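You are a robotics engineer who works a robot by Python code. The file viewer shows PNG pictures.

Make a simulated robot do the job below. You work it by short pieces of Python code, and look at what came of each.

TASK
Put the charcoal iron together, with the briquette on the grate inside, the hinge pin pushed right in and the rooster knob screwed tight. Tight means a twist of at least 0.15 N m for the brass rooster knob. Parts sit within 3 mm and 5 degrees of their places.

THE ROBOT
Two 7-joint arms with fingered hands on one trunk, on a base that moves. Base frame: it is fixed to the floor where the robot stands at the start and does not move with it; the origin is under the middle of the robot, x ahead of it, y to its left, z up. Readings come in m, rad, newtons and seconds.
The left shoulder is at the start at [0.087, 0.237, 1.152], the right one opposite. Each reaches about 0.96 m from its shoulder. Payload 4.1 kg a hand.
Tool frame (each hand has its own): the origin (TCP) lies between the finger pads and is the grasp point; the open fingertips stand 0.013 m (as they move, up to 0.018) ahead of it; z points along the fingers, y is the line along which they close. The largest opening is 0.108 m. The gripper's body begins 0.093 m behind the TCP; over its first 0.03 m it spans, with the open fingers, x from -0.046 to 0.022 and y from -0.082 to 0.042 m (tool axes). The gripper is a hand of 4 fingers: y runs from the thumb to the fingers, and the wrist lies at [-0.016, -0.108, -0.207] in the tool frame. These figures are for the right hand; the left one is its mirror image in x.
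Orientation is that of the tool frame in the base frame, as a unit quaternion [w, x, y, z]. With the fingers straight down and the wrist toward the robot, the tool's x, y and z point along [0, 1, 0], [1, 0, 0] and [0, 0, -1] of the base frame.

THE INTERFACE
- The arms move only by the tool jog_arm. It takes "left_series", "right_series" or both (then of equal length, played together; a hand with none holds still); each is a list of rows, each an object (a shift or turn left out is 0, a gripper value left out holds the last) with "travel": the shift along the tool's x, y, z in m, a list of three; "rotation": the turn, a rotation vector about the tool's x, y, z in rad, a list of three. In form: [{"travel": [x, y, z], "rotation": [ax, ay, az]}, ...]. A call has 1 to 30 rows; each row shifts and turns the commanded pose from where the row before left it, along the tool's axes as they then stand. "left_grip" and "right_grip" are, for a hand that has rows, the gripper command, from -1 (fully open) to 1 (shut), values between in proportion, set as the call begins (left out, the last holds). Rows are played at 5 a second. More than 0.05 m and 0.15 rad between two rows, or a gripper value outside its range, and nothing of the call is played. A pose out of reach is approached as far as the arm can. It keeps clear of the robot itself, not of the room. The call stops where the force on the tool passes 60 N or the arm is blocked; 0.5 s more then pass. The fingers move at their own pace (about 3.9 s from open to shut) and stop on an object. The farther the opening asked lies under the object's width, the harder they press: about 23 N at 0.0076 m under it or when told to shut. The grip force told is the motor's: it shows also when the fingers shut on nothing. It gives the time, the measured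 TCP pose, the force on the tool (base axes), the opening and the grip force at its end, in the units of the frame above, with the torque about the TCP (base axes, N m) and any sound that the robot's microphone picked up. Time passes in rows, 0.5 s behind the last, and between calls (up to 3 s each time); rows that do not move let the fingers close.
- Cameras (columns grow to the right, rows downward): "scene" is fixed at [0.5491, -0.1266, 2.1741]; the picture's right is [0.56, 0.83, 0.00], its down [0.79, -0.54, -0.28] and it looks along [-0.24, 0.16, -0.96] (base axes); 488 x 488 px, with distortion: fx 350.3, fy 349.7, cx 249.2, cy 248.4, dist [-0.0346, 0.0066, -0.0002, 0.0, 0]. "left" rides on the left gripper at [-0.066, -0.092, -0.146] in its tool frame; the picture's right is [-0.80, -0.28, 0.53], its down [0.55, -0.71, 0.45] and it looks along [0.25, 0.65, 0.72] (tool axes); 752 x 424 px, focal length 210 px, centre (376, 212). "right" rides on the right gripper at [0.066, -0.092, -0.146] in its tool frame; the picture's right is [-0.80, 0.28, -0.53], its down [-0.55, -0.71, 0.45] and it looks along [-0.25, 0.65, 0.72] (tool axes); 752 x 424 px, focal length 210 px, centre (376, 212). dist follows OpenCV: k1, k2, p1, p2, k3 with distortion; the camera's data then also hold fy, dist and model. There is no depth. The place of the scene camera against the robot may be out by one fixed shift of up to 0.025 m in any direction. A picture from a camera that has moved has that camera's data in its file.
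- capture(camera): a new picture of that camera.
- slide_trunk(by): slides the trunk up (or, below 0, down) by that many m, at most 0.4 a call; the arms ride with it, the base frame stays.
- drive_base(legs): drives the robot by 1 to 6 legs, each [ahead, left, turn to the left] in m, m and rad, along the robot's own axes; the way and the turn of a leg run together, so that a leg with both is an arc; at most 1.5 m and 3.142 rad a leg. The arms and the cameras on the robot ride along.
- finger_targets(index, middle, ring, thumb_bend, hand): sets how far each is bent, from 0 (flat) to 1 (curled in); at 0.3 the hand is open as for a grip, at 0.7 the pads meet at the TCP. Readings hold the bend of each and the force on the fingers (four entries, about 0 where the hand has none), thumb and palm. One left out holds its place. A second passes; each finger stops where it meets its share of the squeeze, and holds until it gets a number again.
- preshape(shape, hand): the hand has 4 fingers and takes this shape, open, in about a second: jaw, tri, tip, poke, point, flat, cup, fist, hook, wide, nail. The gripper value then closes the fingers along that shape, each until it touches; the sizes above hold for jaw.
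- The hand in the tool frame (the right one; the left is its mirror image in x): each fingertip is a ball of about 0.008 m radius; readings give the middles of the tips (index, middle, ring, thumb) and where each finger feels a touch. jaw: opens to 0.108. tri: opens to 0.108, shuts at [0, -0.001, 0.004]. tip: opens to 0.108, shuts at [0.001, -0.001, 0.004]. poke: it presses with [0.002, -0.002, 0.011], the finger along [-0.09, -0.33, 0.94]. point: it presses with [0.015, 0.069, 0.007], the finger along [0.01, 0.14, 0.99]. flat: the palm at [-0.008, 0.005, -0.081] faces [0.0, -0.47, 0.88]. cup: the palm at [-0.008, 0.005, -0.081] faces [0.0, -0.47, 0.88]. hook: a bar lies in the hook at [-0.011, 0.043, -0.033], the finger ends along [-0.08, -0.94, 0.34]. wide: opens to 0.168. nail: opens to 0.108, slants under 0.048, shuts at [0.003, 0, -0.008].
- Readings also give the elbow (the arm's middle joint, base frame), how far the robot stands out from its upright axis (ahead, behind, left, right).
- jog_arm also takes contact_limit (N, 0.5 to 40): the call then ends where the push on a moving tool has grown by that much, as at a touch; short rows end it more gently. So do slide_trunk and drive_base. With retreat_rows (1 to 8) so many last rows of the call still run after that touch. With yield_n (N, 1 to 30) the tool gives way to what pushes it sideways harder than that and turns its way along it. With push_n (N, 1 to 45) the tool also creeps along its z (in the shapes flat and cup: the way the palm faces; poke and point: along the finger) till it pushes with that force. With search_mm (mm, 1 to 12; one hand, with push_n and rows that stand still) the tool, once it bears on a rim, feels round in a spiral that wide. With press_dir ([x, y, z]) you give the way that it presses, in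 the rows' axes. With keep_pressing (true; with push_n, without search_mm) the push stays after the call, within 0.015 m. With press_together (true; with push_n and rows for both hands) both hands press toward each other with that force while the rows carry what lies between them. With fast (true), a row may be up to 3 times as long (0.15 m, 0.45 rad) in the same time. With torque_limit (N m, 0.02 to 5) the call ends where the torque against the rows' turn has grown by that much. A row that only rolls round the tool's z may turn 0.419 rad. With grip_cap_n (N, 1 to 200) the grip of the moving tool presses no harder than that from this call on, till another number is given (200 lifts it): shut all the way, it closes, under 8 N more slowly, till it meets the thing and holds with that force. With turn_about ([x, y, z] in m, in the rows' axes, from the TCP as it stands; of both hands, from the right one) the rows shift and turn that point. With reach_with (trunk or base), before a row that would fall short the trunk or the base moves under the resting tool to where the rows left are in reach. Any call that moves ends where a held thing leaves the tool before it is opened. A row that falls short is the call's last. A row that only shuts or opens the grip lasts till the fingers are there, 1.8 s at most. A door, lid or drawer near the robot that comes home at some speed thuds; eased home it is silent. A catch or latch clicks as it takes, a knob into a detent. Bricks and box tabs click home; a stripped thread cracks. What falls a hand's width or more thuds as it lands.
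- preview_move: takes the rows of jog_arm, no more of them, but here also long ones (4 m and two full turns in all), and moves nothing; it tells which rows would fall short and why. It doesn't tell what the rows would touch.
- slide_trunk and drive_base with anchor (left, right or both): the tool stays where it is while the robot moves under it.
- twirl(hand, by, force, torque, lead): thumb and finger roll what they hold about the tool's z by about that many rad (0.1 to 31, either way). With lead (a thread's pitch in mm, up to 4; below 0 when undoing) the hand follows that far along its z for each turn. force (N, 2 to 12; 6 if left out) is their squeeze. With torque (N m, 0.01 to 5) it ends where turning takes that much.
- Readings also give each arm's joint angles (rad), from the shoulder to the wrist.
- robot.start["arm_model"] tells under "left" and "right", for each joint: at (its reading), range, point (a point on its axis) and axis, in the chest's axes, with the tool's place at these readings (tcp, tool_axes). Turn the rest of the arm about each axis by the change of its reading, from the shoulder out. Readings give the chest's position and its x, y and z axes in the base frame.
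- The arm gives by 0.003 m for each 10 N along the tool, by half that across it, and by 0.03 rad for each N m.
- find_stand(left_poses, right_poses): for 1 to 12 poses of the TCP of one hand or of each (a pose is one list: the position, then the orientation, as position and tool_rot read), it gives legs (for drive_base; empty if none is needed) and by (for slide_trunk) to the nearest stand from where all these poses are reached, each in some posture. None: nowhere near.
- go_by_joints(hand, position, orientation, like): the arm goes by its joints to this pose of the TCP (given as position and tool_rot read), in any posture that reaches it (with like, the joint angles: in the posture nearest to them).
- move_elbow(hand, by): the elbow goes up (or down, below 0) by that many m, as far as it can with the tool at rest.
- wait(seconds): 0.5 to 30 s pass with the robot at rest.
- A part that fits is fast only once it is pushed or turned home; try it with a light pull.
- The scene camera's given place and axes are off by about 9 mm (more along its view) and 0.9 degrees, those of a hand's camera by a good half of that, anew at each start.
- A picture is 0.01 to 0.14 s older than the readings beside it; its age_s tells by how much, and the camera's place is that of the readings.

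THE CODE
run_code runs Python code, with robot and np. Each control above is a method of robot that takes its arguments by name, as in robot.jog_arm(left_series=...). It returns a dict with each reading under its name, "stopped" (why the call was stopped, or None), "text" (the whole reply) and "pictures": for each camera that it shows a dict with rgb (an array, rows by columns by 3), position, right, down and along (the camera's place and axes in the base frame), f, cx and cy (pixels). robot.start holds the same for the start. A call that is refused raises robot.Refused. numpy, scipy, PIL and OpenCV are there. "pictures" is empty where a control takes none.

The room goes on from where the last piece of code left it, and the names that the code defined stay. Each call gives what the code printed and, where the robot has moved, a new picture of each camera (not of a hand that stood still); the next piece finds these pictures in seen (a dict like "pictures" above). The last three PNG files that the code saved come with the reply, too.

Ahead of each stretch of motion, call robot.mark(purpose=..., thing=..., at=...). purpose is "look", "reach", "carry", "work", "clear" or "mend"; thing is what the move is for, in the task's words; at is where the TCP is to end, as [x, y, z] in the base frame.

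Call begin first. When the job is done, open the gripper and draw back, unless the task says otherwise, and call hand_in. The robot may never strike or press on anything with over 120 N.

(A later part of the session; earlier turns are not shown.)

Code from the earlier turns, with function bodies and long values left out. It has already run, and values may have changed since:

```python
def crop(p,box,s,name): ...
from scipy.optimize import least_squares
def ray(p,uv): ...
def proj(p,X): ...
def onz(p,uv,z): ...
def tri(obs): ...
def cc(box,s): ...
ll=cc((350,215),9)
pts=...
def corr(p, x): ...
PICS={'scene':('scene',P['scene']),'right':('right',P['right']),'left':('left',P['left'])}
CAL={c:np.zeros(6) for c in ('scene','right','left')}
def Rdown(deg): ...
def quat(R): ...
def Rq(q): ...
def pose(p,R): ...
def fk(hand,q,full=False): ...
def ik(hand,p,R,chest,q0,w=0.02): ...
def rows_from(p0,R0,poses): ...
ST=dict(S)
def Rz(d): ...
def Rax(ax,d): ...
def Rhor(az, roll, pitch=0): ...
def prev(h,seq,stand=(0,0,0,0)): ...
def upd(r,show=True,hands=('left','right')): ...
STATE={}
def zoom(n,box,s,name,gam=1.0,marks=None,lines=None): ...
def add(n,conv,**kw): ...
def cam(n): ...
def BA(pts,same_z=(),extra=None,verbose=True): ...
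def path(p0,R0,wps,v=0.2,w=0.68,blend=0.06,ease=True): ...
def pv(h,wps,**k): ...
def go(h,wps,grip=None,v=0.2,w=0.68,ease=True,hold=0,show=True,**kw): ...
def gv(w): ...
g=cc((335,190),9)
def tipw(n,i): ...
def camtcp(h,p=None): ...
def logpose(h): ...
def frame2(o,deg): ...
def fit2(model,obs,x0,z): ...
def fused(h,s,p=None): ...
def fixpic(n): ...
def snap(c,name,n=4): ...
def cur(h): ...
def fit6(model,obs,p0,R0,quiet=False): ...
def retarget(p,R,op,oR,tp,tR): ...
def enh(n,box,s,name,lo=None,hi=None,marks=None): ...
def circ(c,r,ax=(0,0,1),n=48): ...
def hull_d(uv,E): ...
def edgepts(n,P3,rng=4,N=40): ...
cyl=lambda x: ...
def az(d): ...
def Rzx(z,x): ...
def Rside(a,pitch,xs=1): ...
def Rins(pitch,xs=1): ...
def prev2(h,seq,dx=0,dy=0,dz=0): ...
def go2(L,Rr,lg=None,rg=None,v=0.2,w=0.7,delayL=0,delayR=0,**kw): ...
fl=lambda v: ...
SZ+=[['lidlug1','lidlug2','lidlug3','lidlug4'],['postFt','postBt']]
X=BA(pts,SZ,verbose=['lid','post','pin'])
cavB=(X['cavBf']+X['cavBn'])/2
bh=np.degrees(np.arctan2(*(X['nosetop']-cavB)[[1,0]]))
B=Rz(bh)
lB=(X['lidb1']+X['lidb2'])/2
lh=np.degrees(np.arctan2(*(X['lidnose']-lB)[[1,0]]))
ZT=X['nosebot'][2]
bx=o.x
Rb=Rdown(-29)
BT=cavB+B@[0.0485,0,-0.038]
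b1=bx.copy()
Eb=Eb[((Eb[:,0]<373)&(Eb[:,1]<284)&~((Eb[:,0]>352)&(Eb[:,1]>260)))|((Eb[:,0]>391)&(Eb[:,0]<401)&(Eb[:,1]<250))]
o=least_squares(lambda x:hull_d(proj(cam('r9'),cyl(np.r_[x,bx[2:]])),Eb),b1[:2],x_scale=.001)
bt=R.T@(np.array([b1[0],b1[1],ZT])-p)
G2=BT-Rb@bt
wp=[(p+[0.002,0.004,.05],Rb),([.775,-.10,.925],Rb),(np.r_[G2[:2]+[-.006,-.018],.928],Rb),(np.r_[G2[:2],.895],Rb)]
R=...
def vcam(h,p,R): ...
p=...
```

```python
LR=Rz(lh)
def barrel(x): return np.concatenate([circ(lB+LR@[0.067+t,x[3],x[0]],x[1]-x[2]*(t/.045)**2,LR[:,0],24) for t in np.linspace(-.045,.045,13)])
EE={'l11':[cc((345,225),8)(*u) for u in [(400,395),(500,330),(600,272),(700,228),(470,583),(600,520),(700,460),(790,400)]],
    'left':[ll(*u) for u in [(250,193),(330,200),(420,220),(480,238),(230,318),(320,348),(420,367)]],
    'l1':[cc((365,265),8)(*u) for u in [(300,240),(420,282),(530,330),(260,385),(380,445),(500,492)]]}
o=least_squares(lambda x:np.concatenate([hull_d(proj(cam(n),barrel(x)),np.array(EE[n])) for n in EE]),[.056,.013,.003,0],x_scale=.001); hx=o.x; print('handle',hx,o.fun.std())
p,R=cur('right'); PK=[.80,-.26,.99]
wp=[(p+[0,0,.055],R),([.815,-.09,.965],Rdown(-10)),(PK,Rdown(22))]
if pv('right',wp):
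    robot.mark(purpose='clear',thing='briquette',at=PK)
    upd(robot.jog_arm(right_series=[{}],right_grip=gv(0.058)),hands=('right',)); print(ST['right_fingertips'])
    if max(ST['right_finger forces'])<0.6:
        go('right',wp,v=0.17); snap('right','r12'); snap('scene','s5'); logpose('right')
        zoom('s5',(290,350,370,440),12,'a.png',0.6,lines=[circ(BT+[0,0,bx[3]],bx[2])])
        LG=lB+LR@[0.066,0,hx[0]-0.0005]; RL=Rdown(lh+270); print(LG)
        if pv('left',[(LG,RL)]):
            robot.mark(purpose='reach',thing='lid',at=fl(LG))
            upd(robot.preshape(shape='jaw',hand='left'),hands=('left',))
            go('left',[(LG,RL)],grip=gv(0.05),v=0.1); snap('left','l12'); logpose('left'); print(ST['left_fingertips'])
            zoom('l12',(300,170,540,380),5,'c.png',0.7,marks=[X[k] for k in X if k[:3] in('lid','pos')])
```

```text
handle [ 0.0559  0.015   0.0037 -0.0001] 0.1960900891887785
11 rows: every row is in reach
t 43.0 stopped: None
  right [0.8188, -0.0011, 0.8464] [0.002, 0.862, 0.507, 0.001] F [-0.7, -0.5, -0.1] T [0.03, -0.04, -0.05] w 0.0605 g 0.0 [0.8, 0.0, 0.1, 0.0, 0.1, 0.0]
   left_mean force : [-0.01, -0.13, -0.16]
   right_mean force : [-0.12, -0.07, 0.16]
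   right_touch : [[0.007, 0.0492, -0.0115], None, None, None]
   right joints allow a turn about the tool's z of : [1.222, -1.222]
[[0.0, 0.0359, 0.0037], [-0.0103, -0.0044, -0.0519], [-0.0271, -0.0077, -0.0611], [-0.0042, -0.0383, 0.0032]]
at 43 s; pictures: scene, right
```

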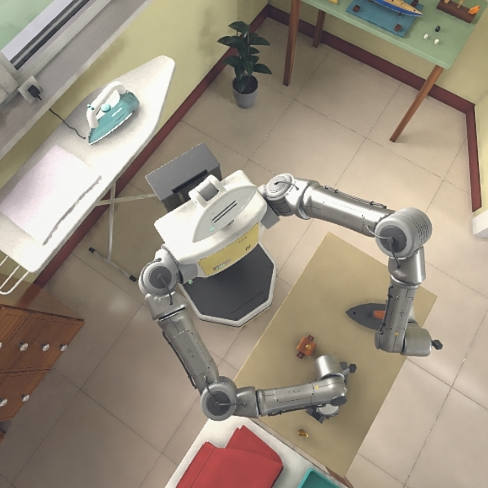

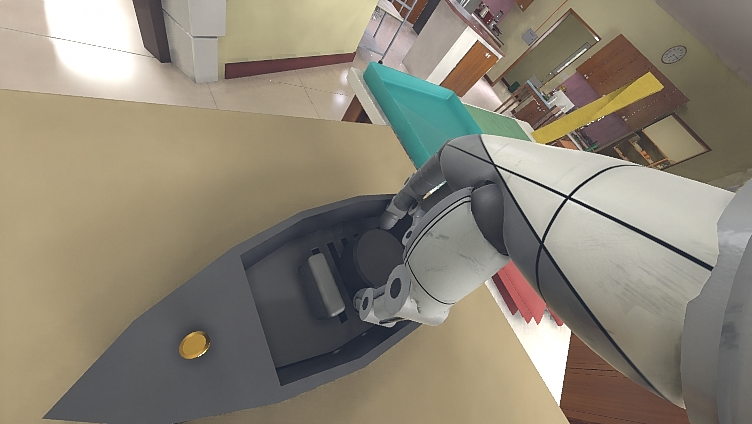

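```python
p,R=cur('right')
wp=[(p+B@[0,.002,.012],R),(p+B@[0,.003,.055],R),([.815,-.09,.965],Rdown(-10)),(PK,Rdown(22))]
go('right',wp,v=0.17); snap('right','r12'); snap('scene','s5'); logpose('right')
zoom('s5',(290,350,370,440),12,'a.png',0.6,lines=[circ(BT+[0,0,bx[3]],bx[2])])
zoom('r12',(90,30,330,200),6,'b.png',0.6,lines=[circ(BT+[0,0,bx[3]],bx[2])],marks=[X[k] for k in X if k[:3] in('cav','nos','bac','lug','stu')])
LG=lB+LR@[0.066,0,hx[0]-0.0005]; RL=Rdown(lh+270); print(LG)
if pv('left',[(LG,RL)]):
    robot.mark(purpose='reach',thing='lid',at=fl(LG))
    upd(robot.preshape(shape='jaw',hand='left'),hands=('left',))
    go('left',[(LG,RL)],grip=gv(0.05),v=0.1); snap('left','l12'); logpose('left'); print(ST['left_fingertips'])
    zoom('l12',(300,170,540,380),5,'c.png',0.7,marks=[X[k] for k in X if k[:3] in('lid','pos')])
```

```text
t 46.8 stopped: None
  right [0.7995, -0.2601, 0.9875] [-0.002, 0.558, 0.83, -0.001] F [-0.1, -0.3, -0.4] T [-0.02, -0.04, 0.03] w 0.0607 g 0.1 [0.0, 0.0, 0.0, 0.0, 0.1, 0.0]
   right joints allow a turn about the tool's z of : [6.109, 0.0]
   cam in tool [ 0.0657 -0.0911 -0.1466] fk-tcp [-0.0031 -0.0015  0.0019] chest [ 0.1258 -0.0017  1.1427]
[0.7135 0.3556 0.8738]
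5 rows: every row is in reach
t 47.7 stopped: None
  left [0.7098, 0.3533, 0.9591] [0.001, -0.397, 0.918, 0.001] F [0.8, 0.9, -1.1] T [-0.01, -0.03, 0.0] w 0.1031 g 0.0 [0.0, 0.0, 0.1, 0.1, 0.1, 0.0]
t 49.5 stopped: None
  left [0.7154, 0.3547, 0.8721] [-0.003, -0.401, 0.916, -0.003] F [0.2, 0.4, 0.2] T [-0.01, 0.01, 0.01] w 0.0491 g 0.0 [0.1, 0.0, 0.0, 0.1, 0.1, 0.1]
   left joints allow a turn about the tool's z of : [2.967, 0.0]
   cam in tool [-0.0666 -0.0901 -0.1446] fk-tcp [-0.0029 -0.0006  0.003 ] chest [ 0.1261 -0.0015  1.1434]
[[-0.0085, 0.033, 0.0055], [0.0103, 0.0323, 0.0038], [0.0271, 0.0344, -0.0001], [0.0029, -0.033, 0.0032]]
at 50 s; pictures: scene, right, left, a.png, b.png, c.png
```

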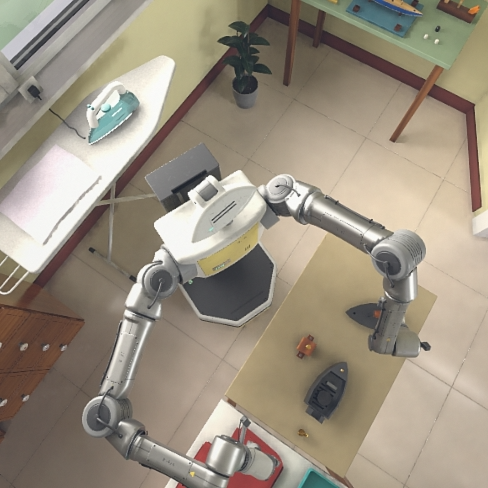

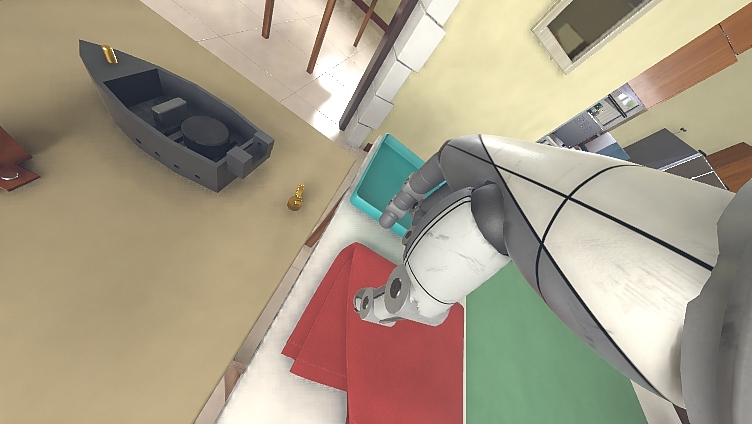

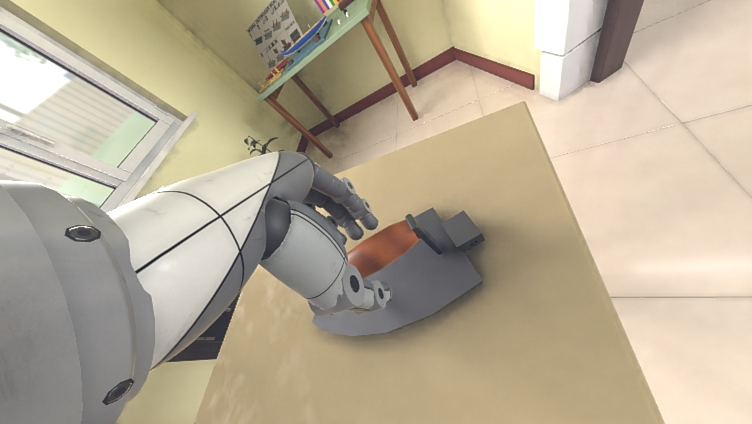

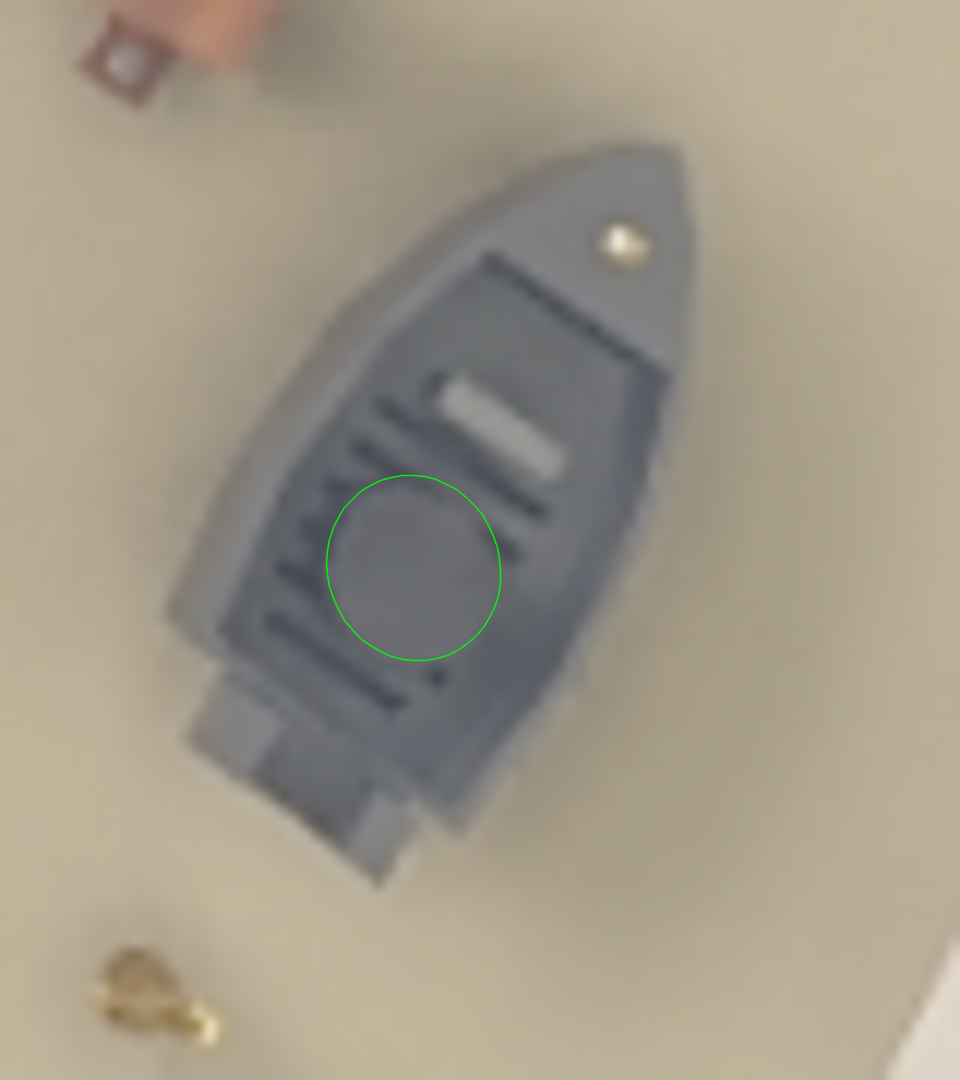

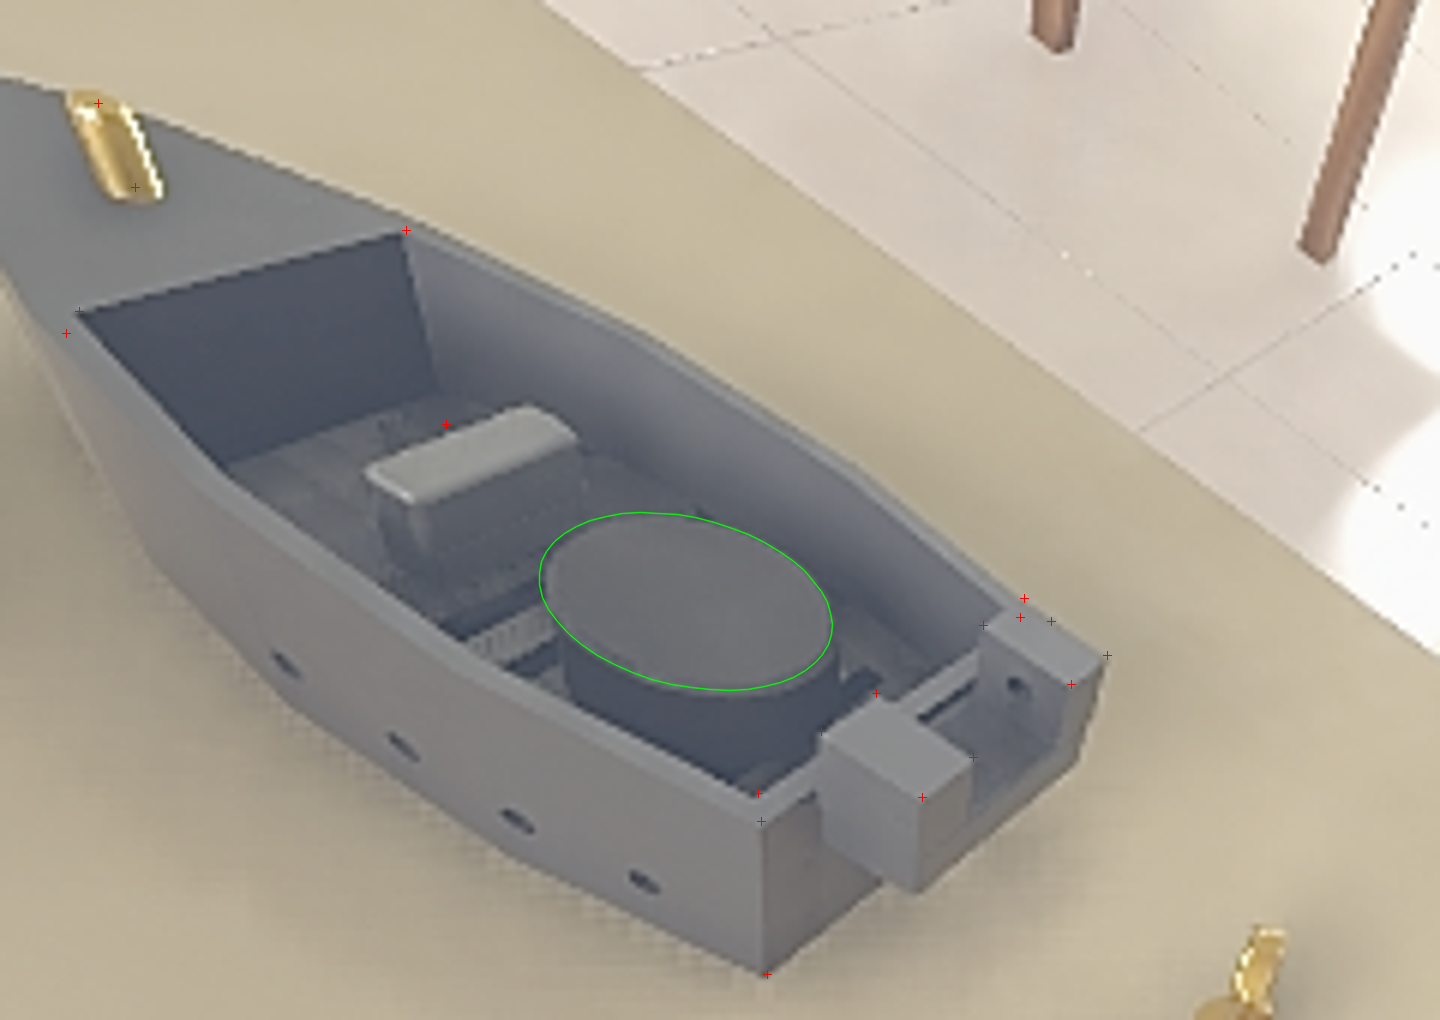

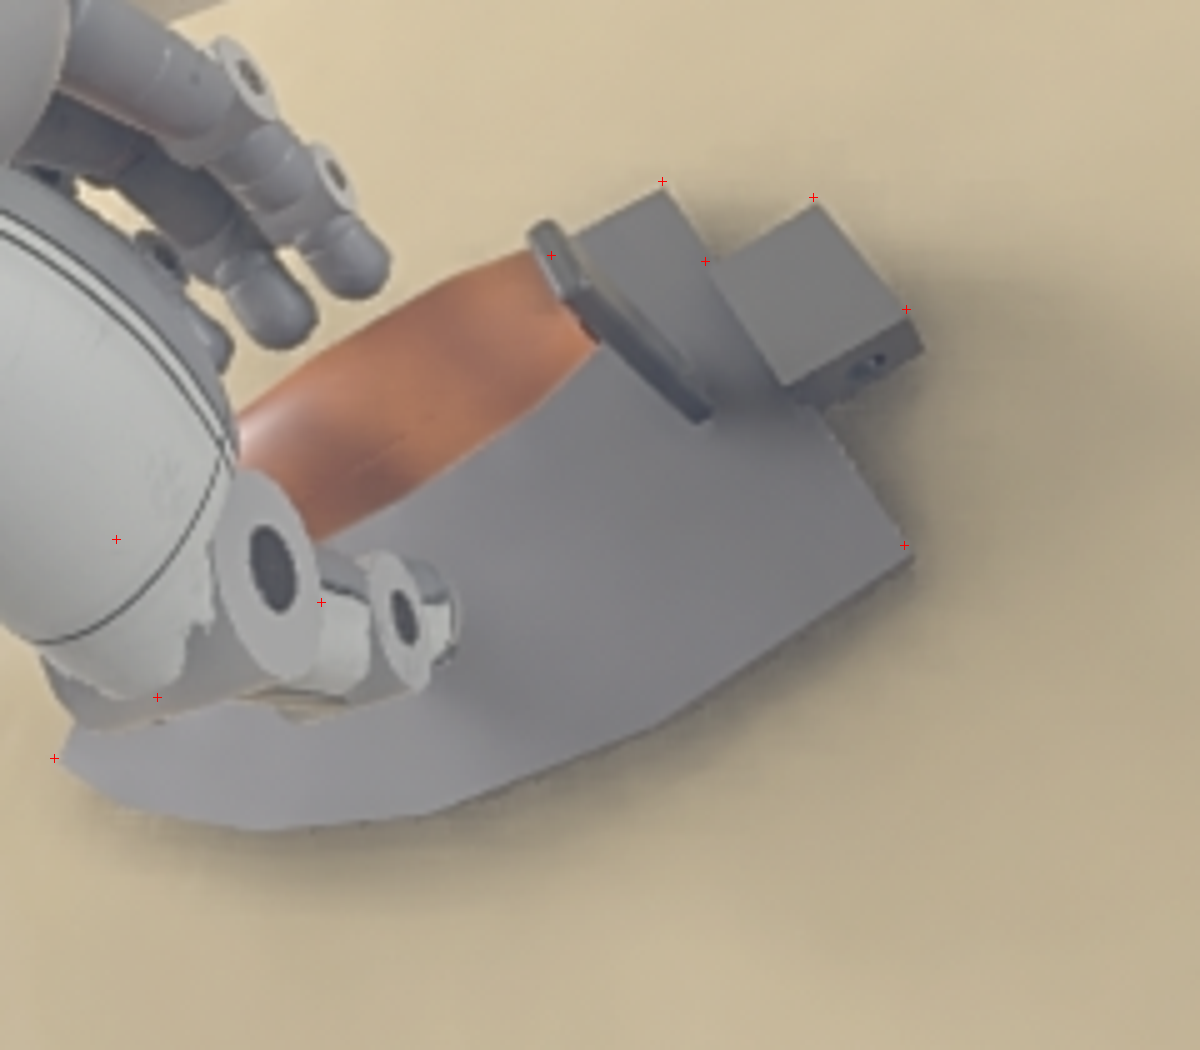

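```python
p,R=cur('left')
LT=cavB+B@[-0.005+0.066,0,0.005+hx[0]]; print(LT)
wp=[(p+[0,0,.05],R),([.74,.27,.975],Rdown(95)),([.785,.08,.985],Rdown(35)),(LT+[0,0,.05],Rdown(bh-90))]
if pv('left',wp+[(LT,Rdown(bh-90))]):
    upd(robot.jog_arm(left_series=[{}],left_grip=1,grip_cap_n=200),hands=('left',)); print(ST['left_fingertips'])
    snap('left','l13')
    if ST['left_gripper_force']>12 and 0.018<ST['left_grip_width']<0.035:
        robot.mark(purpose='carry',thing='lid',at=fl(LT))
        go('left',[(p+[0,0,.04],R)],v=0.08); snap('left','l14'); print(ST['left_fingertips'])
        zoom('l13',(300,170,540,380),5,'b.png',0.7)
        zoom('l14',(300,170,540,380),5,'c.png',0.7)
```

```text
[0.8084 0.0123 0.9272]
20 rows: every row is in reach
t 51.2 stopped: None
  left [0.714, 0.3565, 0.8721] [-0.004, -0.4, 0.916, -0.002] F [-0.7, 2.7, 1.1] T [0.04, 0.05, -0.09] w 0.0207 g 22.9 [13.3, 5.6, 4.3, 0.0, 20.6, 0.1]
   left_mean force : [-0.9, 0.6, 0.57]
   left_touch : [[-0.0081, 0.0139, 0.0062], [0.0095, 0.0143, 0.0042], [0.0274, 0.0124, 0.0022], [0.0012, -0.015, 0.0043]]
   right_mean force : [-0.2, 0.02, 0.03]
   left joints allow a turn about the tool's z of : [2.967, 0.0]
[[-0.008, 0.0192, 0.0053], [0.0098, 0.0186, 0.0039], [0.0279, 0.0176, 0.001], [0.0007, -0.0198, 0.0028]]
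t 52.4 stopped: stopped in row 5 (left hand): the held thing left the tool; the commanded pose is now the measured one
  left [0.7155, 0.3537, 0.9093] [0.001, -0.4, 0.916, 0.0] F [-0.1, -0.4, 0.2] T [-0.01, 0.0, 0.0] w 0.0104 g 0.0 [0.0, 0.0, 0.0, 0.1, 0.0, 0.1]
   left joints allow a turn about the tool's z of : [2.793, 0.0]
   stopped in row 5 (left hand) : the held thing left the tool; the commanded pose is now the measured one
[[-0.0083, 0.0111, 0.004], [0.0097, 0.0142, 0.0037], [0.028, 0.0109, 0.0001], [-0.0012, -0.0121, 0.0014]]
at 53 s; pictures: scene, left, b.png, c.png
```

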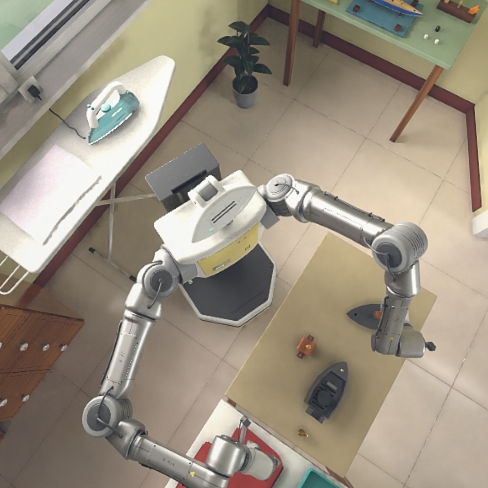

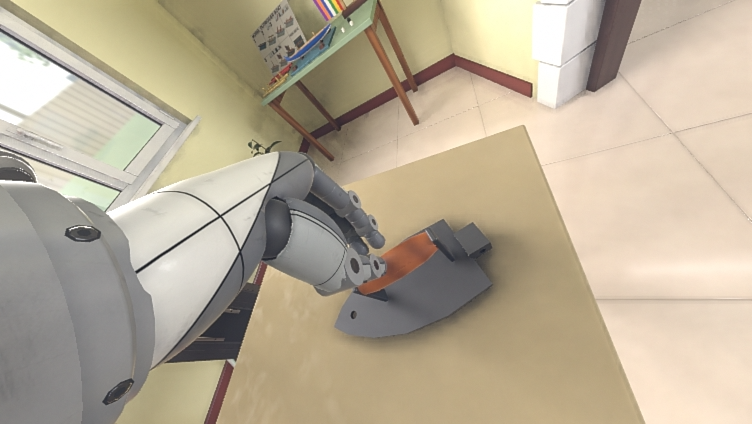

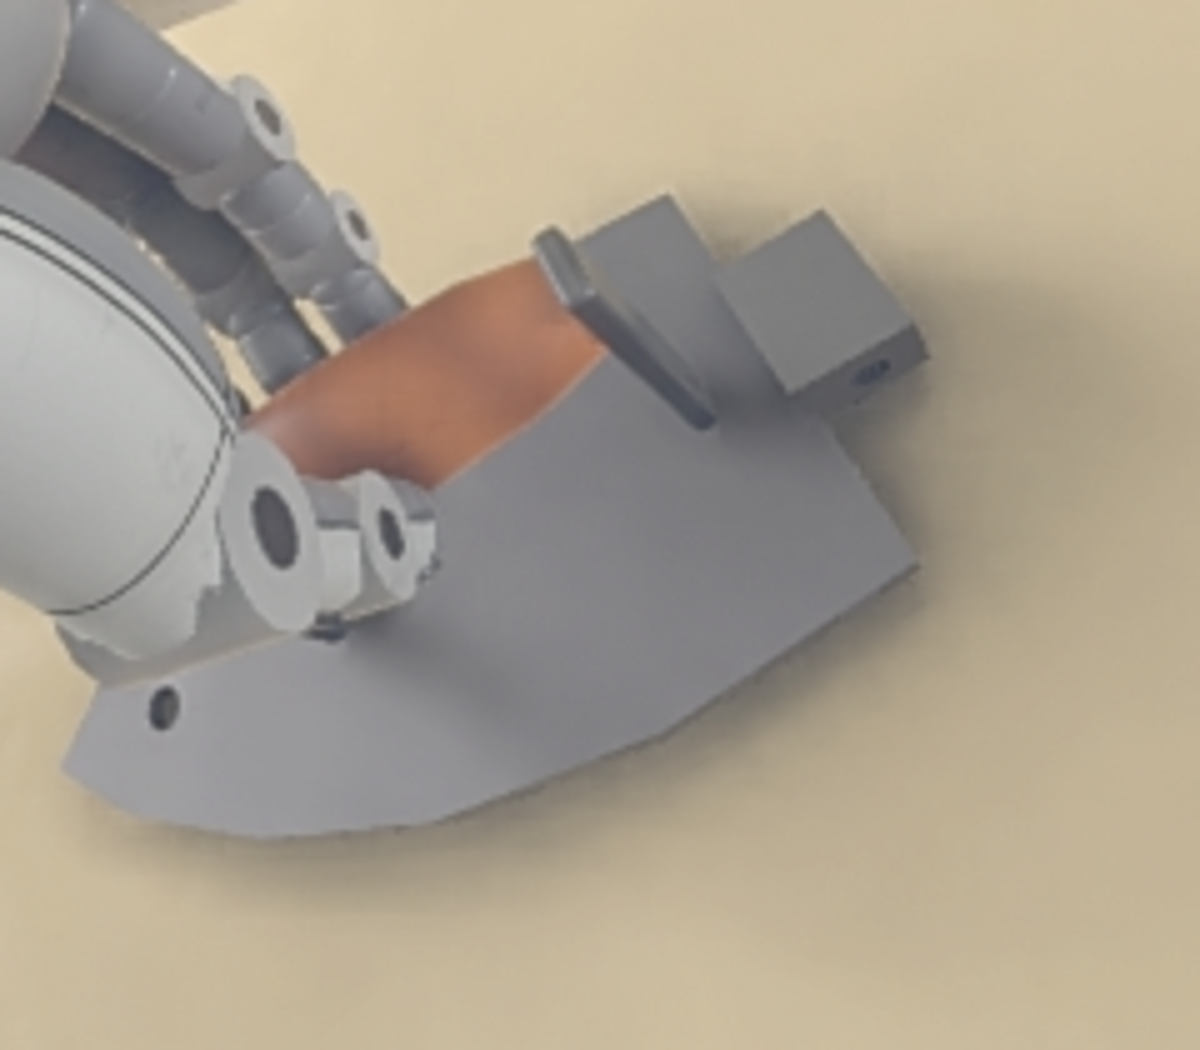

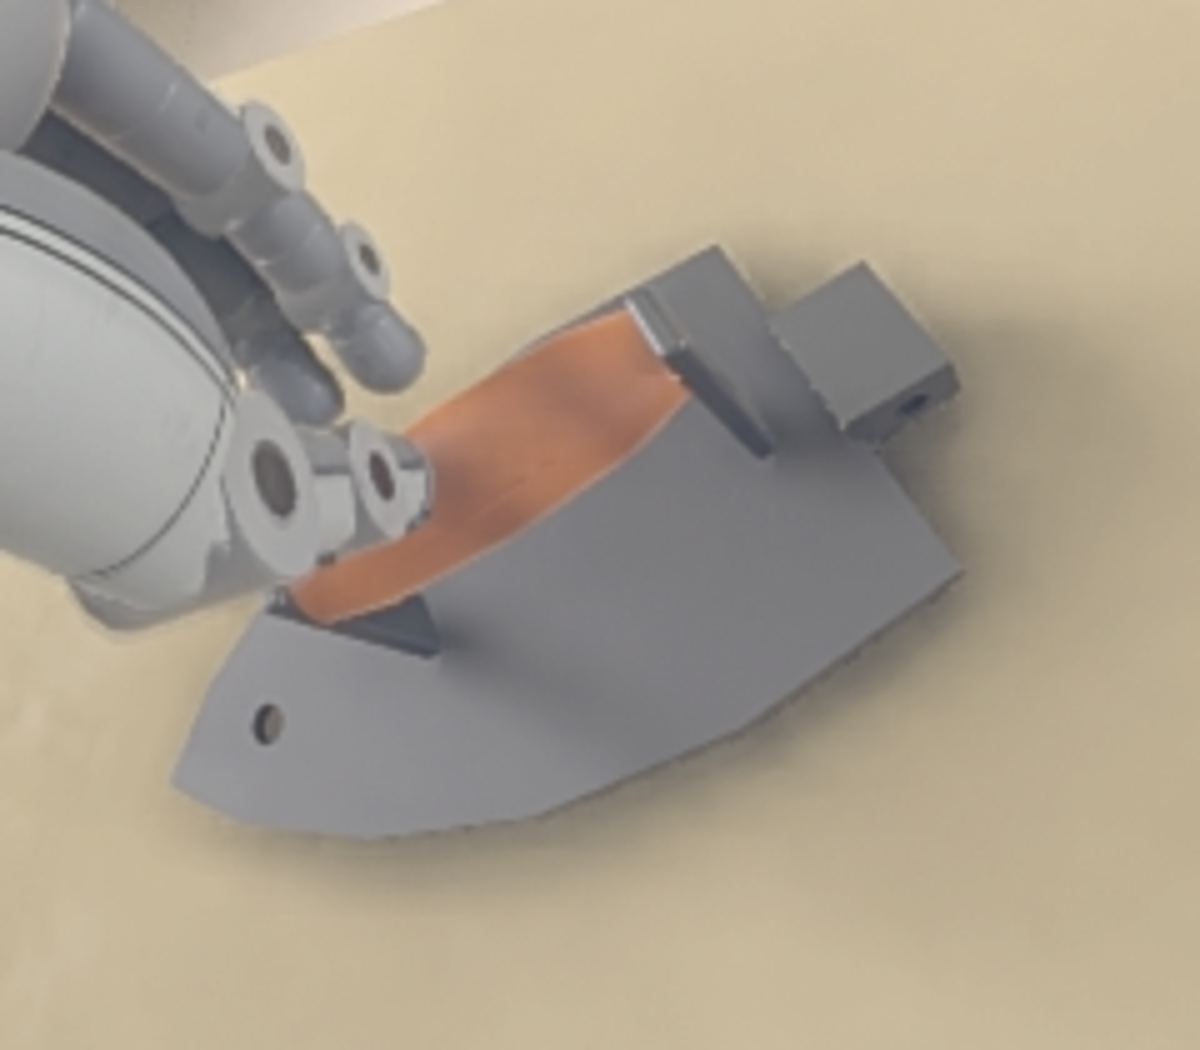

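```python
print(ST['text'][-400:])
a_=cc((300,170),5)
add('l12',a_,lidb2=(665,187),lidb1=(912,555),lidlug1=(909,316),lidlug2=(816,203),lidlug3=(706,267),lidlug4=(783,385),postBt=(554,258),lidnose=(58,762))
add('r8',cc((180,0),6),lugF_of=(94,48),lugF_ob=(372,144),lugF_ib=(414,238),lugF_if=(131,153),lugN_if=(228,420),lugN_ib=(520,481),lugN_ob=(577,612),lugN_of=(285,571),holeFi=(276,320),cavBn=(213,837),backn=(301,888),backbotn=(289,1228))
add('r10',cc((100,250),6),nosetop=(57,848),cavFf=(833,160),cavFn=(1010,747),studtop=(640,566))
add('r12',cc((90,30),6),cavFf=(405,232),cavFn=(76,312),cavBn=(755,797),backn=(762,823),backbotn=(764,976),lugN_ob=(920,799),lugN_of=(820,735),lugN_ib=(972,760),lugF_ob=(1106,657),lugF_ib=(1069,686),holeFi=(1018,689))
add('l8',cc((320,150),6),cavFn=(710,839),cavFf=(353,1059),backn=(463,220),lugN_ob=(337,153),lugN_of=(362,202))
c_=cc((345,225),8); e_=cc((310,140),6)
tips=[('l2','l2',0,g(340,333)),('l2','l2',1,g(203,420)),('l11','l11',0,c_(250,92)),('l11','l11',1,c_(128,170)),('l3','l3',0,e_(387,546)),('l3','l3',1,e_(295,609)),('l14','l14',0,a_(388,356)),('l12','l12',0,a_(353,263)),('l12','l12',1,a_(279,311)),
      ('r7','r7',0,cc((300,190),7)(612,190)),('r8','r8',0,cc((300,190),7)(611,186)),('r6','l10',3,cc((60,20),6)(580,292))]
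def tipw(n,i):
    c,p=PICS[n]; return p['tcp']+p['R']@np.array(STATE[n][c+'_fingertips'][i])
def extra(C,X):
    return np.concatenate([(proj(corr(PICS[n][1],C[PICS[n][0]]),tipw(m,i))-uv)/1.2 for n,m,i,uv in tips])
print(extra(CAL,X).reshape(-1,2)*1.2)
X=BA(pts,SZ,extra=extra,verbose=['lid','post','pin','nose','cav'])
print(extra(CAL,X).reshape(-1,2)*1.2)
```

```text
llow a turn about the tool's z of: [2.793, 0.0]
trunk travel left (down, up): [-0.65, 0.29]
robot x, y, heading: [0.1189, -0.0006, -0.001]
stands out: [0.738, 0.289, 0.399, 0.608]
chest position: [0.1263, -0.0015, 1.1433]
chest axes: [[1.0, 0.0, -0.005], [0.0, 1.0, 0.0007], [0.005, -0.0007, 1.0]]
stopped in row 5 (left hand): the held thing left the tool; the commanded pose is now the measured one
[[ 2.1963  2.5753]
 [ 1.7539  1.6128]
 [ 2.8327  2.0948]
 [ 3.1803  1.3729]
 [ 1.6528  2.8097]
 [ 2.9906  1.5476]
 [ 2.0339  1.2005]
 [ 3.3014  2.934 ]
 [ 2.6856  3.0355]
 [ 0.1029  1.0594]
 [-0.2156  1.4445]
 [-0.8093  2.8206]]
scene [ 0.0062 -0.0061  0.0012  0.002  -0.012   0.0053] sd [0.0072 0.0079 0.0039 0.0058 0.0051 0.003 ]
right [-0.0008  0.0038  0.0107  0.0033 -0.0001  0.006 ] sd [0.0006 0.0006 0.0008 0.0018 0.0019 0.0015]
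left [ 0.0012 -0.001  -0.0033  0.0014  0.0087  0.0016] sd [0.0005 0.0005 0.0006 0.0017 0.0017 0.0015]
   l1 [0.0002 0.     0.0003 0.0003 0.0012 0.0006]
   l11 [ 0.0001  0.0001 -0.     -0.0004  0.0005 -0.0004]
   l12 [-0.0001 -0.0005  0.0001  0.0009 -0.001  -0.0002]
   l2 [ 0.0001 -0.0003 -0.0002  0.0004  0.001   0.0013]
   l4 [ 0.0003 -0.0002 -0.      0.0003  0.0006  0.0002]
   l5 [-0.0004 -0.0005 -0.0002  0.0011 -0.0009 -0.0001]
   l7 [-0.0003 -0.0003 -0.0003 -0.0002 -0.0002  0.0001]
   l8 [-0.0001  0.      0.0003  0.0003 -0.0006 -0.0004]
   left [-0.0002  0.0002  0.0002 -0.0003 -0.0006 -0.0009]
   r1 [-0.0001 -0.0002 -0.     -0.0003  0.0007  0.0008]
   r10 [ 0.0003  0.0002 -0.0001  0.0007  0.0002 -0.001 ]
   r12 [-0.     -0.0001  0.0001  0.      0.0004 -0.0001]
   r3 [-0.0007 -0.0003  0.0005  0.0007 -0.0004  0.0001]
   r7 [ 0.0001  0.0004 -0.0001 -0.0004 -0.      0.0002]
   r8 [-0.0007 -0.0006  0.0005  0.0005 -0.0006  0.0007]
   right [ 0.0005  0.0009 -0.0001 -0.0014 -0.      0.0007]
   scene [ 0. -0.  0.  0. -0.  0.]
nosebot [0.7608 0.1363 0.8031] sd [0.5 0.4 0.8] 4 {}
nosetop [0.7609 0.1366 0.8624] sd [0.4 0.4 0.8] 7 {'scene': [0.3, -0.7]}
cavFn [0.7523 0.0721 0.8625] sd [0.4 0.4 0.7] 10 {}
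cavFf [0.8101 0.0942 0.8622] sd [0.5 0.4 0.8] 9 {}
pinhead [0.6409 0.0545 0.8774] sd [0.4 0.4 0.8] 5 {}
lidnose [0.6229 0.2573 0.8134] sd [0.4 0.4 1. ] 6 {}
lidhole [0.6466 0.2828 0.8136] sd [0.4 0.4 1. ] 5 {}
lidb1 [0.7922 0.3727 0.8135] sd [0.5 0.5 1. ] 5 {}
lidb2 [0.725  0.435  0.8135] sd [0.6 0.7 1. ] 4 {}
cavBf [ 0.8681 -0.0307  0.8624] sd [0.7 0.4 0.8] 6 {}
cavBn [ 0.7919 -0.0596  0.8623] sd [0.5 0.4 0.7] 9 {}
cavFfb [0.8089 0.0939 0.812 ] sd [2.9 3.  3.6] 2 {'right': [-0.1, -1.0]}
postFt [0.6808 0.3197 0.8797] sd [0.5 0.4 0.9] 4 {}
postFb [0.6809 0.3193 0.8136] sd [0.5 0.5 1. ] 3 {}
lidlug1 [0.7848 0.4109 0.8267] sd [0.5 0.7 1.2] 3 {}
postBt [0.7453 0.39   0.88  ] sd [0.5 0.5 0.9] 3 {}
lidlug2 [0.7633 0.4302 0.8268] sd [0.6 0.7 1.2] 3 {}
lidlug3 [0.7464 0.4129 0.8267] sd [0.6 0.7 1.2] 3 {'left': [1.0, -0.6]}
lidlug4 [0.7678 0.3928 0.8268] sd [0.5 0.6 1.2] 2 {}
[[-0.0523  0.7589]
 [-0.676  -0.0361]
 [ 0.5668  0.345 ]
 [ 0.7372 -0.1992]
 [-0.6047  1.0335]
 [ 0.5678 -0.0555]
 [-0.2611 -0.5236]
 [ 1.0895  1.1083]
 [ 0.2749  1.3668]
 [ 1.4229 -0.2594]
 [ 1.0991  0.1229]
 [-1.5104  0.1509]]
at 53 s; pictures: none, as the robot has not moved
```

```python
def frames():
    global cavB,bh,B,lB,lh,LR,ZT,LL,BL
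    cavB=(X['cavBf']+X['cavBn'])/2; bh=np.degrees(np.arctan2(*(X['nosetop']-cavB)[[1,0]])); B=Rz(bh); ZT=X['nosebot'][2]
    lB=(X['lidb1']+X['lidb2'])/2; lh=np.degrees(np.arctan2(*(X['lidnose']-lB)[[1,0]])); LR=Rz(lh)
    LL={k:LR.T@(X[k]-lB) for k in X if k[:3] in('lid','pos')}; BL={k:B.T@(X[k]-cavB) for k in X if k[:3] in('cav','nos','bac','lug','stu','hol')}
frames(); print(cavB,bh,ZT); print(LL); print(BL)
ob=dict(lidb2=(718,244),lidb1=(962,570),lidlug1=(950,363),lidlug2=(862,260),lidlug3=(771,315),lidlug4=(845,428),postBt=(657,320),lidnose=(171,782),lidhole=(268,724))
lx=fit2(LL,[('l14',k,a_(*v)) for k,v in ob.items()],[lB[0],lB[1],lh],lB[2]); print(lB,lh)
LG=np.r_[lx[:2],lB[2]]+Rz(lx[2])@[0.068,0,hx[0]-0.016]; RL=Rdown(lx[2]+270); print(LG)
p,R=cur('left')
if pv('left',[(LG,RL)]):
    robot.mark(purpose='mend',thing='lid',at=fl(LG))
    upd(robot.jog_arm(left_series=[{}],left_grip=gv(0.05)),hands=('left',))
    go('left',[(LG,RL)],v=0.1); snap('left','l15')
    upd(robot.jog_arm(left_series=[{}],left_grip=1),hands=('left',)); print(ST['left_fingertips'])
    snap('left','l16')
    zoom('l16',(290,160,530,370),5,'c.png',0.7)
```

```text
[ 0.83   -0.0451  0.8624] 110.84029423727854 0.8030653873480338
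{'lidnose': array([ 0.1997, -0.    , -0.0001]), 'lidhole': array([0.1649, 0.0001, 0.0001]), 'lidb1': array([ 0.    ,  0.0458, -0.    ]), 'lidb2': array([-0.    , -0.0458,  0.    ]), 'postFt': array([0.1146, 0.0002, 0.0662]), 'postFb': array([0.1148, 0.0004, 0.    ]), 'lidlug1': array([-0.023 ,  0.0145,  0.0132]), 'postBt': array([ 0.0191, -0.0003,  0.0665]), 'lidlug2': array([-0.0225, -0.0143,  0.0133]), 'lidlug3': array([ 0.0017, -0.015 ,  0.0132]), 'lidlug4': array([0.0019, 0.0143, 0.0133])}
{'studtop': array([0.1599, 0.0001, 0.0159]), 'studbase': array([ 0.16  , -0.0004, -0.0003]), 'nosebot': array([ 0.1942,  0.0001, -0.0593]), 'nosetop': array([0.1945, 0.    , 0.    ]), 'cavFn': array([0.1372, 0.0309, 0.0001]), 'cavFf': array([ 0.1373, -0.031 , -0.0001]), 'backn': array([-0.0048,  0.0457, -0.0001]), 'backf': array([-0.005 , -0.0456,  0.    ]), 'cavBf': array([-0.0001, -0.0407,  0.    ]), 'cavBn': array([ 0.0001,  0.0407, -0.    ]), 'backbotn': array([-0.0049,  0.0459, -0.0592]), 'cavFfb': array([ 0.1375, -0.0297, -0.0504]), 'lugN_of': array([-0.0065,  0.0322,  0.0191]), 'lugN_ob': array([-0.0278,  0.0322,  0.0192]), 'lugN_ib': array([-0.0277,  0.0167,  0.0192]), 'lugF_ob': array([-0.0277, -0.0293,  0.0191]), 'lugF_of': array([-0.0067, -0.0292,  0.0191]), 'lugF_ib': array([-0.0278, -0.0157,  0.019 ]), 'lugF_if': array([-0.0066, -0.0152,  0.0192]), 'holeFi': array([-0.0169, -0.0153,  0.0082]), 'lugN_if': array([-0.0063,  0.0168,  0.0195])}
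fit [   0.761     0.4068 -131.049 ] [ 0.3 -0.1 -0.  -0.1  0.5 -0.3  0.3  0.2 -0.7  0.7 -0.2 -0.7 -0.3  0.6  0.   0.1  0.3 -0.3]
[0.7586 0.4039 0.8135] -132.79880368799525
[0.7163 0.3555 0.8534]
4 rows: every row is in reach
t 54.0 stopped: None
  left [0.7153, 0.3537, 0.9095] [0.001, -0.4, 0.916, 0.001] F [0.3, 0.0, -0.7] T [-0.04, 0.01, 0.01] w 0.0454 g 0.0 [0.0, 0.0, 0.0, 0.0, 0.0, 0.1]
   left_mean force : [0.13, 0.19, 0.06]
   right_mean force : [-0.08, 0.19, -0.07]
   left joints allow a turn about the tool's z of : [2.793, 0.0]
t 55.4 stopped: None
  left [0.7181, 0.3562, 0.8535] [-0.004, -0.414, 0.91, -0.003] F [-1.1, -0.4, 0.0] T [0.05, 0.0, 0.03] w 0.0455 g 0.1 [0.1, 0.0, 0.0, 0.0, 0.1, 0.0]
   left joints allow a turn about the tool's z of : [6.283, 0.0]
t 58.1 stopped: None
  left [0.7186, 0.3557, 0.8504] [-0.004, -0.414, 0.91, -0.003] F [0.1, -0.3, -1.4] T [0.01, -0.08, -0.05] w 0.008 g 23.2 [14.4, 2.3, 2.3, 0.0, 17.3, 0.1]
   left_mean force : [-0.14, 0.09, -0.27]
   left_touch : [[-0.0092, 0.0171, -0.0171], [0.0094, 0.0179, -0.0142], [0.0273, 0.0142, -0.0122], [-0.0006, -0.0093, -0.0147]]
   right_mean force : [-0.11, -0.01, 0.07]
   left joints allow a turn about the tool's z of : [6.283, 0.0]
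[[-0.0074, 0.0086, 0.0032], [0.0099, 0.0036, 0.0015], [0.0282, 0.0089, -0.0009], [-0.0025, -0.0065, 0.0006]]
at 58 s; pictures: scene, left, c.png
```

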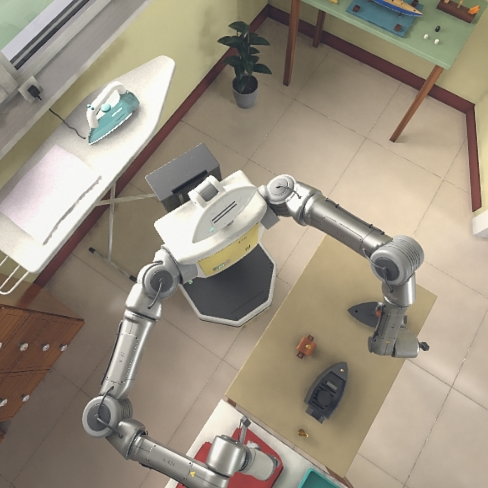

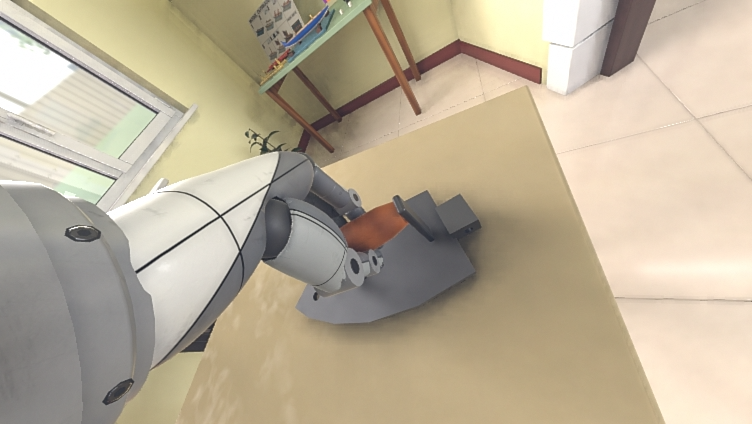

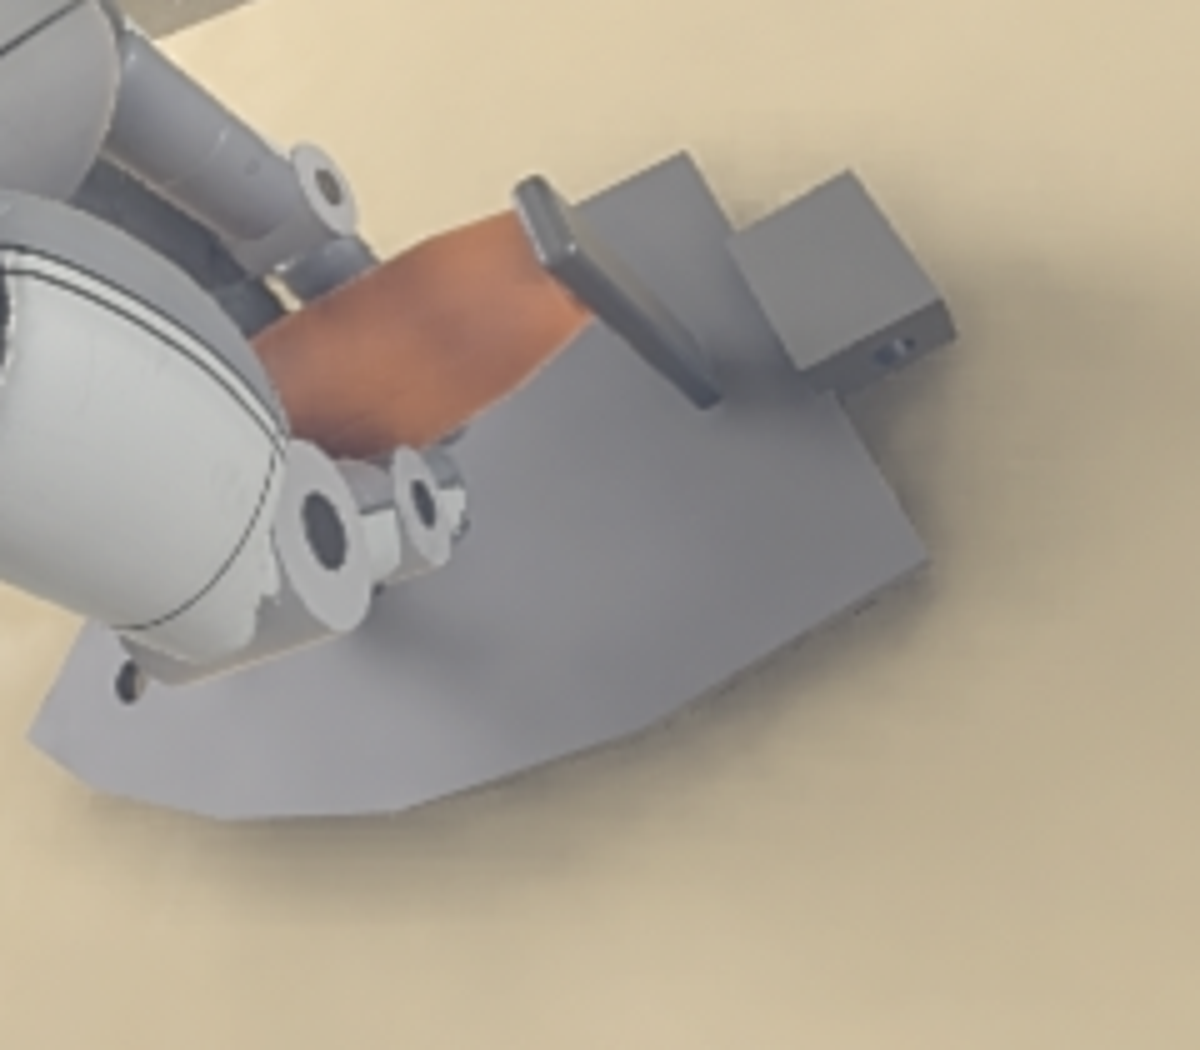

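```python
p,R=cur('left')
LT=cavB+B@[-0.005+0.068,0,0.005+hx[0]-0.018]
robot.mark(purpose='carry',thing='lid',at=fl(LT))
go('left',[(p+[0,-.003,.035],R)],v=0.05); snap('left','l17'); print(ST['left_fingertips']); logpose('left')
zoom('l17',(290,160,530,370),5,'c.png',0.7)
```

```text
t 59.8 stopped: None
  left [0.7171, 0.3514, 0.8872] [0.0, -0.414, 0.91, -0.001] F [0.8, -0.4, -7.3] T [0.03, -0.06, 0.0] w 0.0088 g 22.9 [13.5, 2.1, 3.8, 0.0, 18.0, 0.0]
   left_touch : [[-0.0108, 0.0166, -0.0171], [0.0096, 0.0155, -0.0155], [0.0271, 0.013, -0.0115], [-0.0014, -0.009, -0.0148]]
   left joints allow a turn about the tool's z of : [2.967, 0.0]
[[-0.0075, 0.0081, 0.0021], [0.0098, 0.0027, 0.0022], [0.0285, 0.0063, -0.0008], [-0.0021, -0.006, -0.0004]]
   cam in tool [-0.0665 -0.0905 -0.1456] fk-tcp [-0.0029  0.0006  0.0028] chest [ 0.1268 -0.0006  1.1425]
at 60 s; pictures: scene, left, c.png
```

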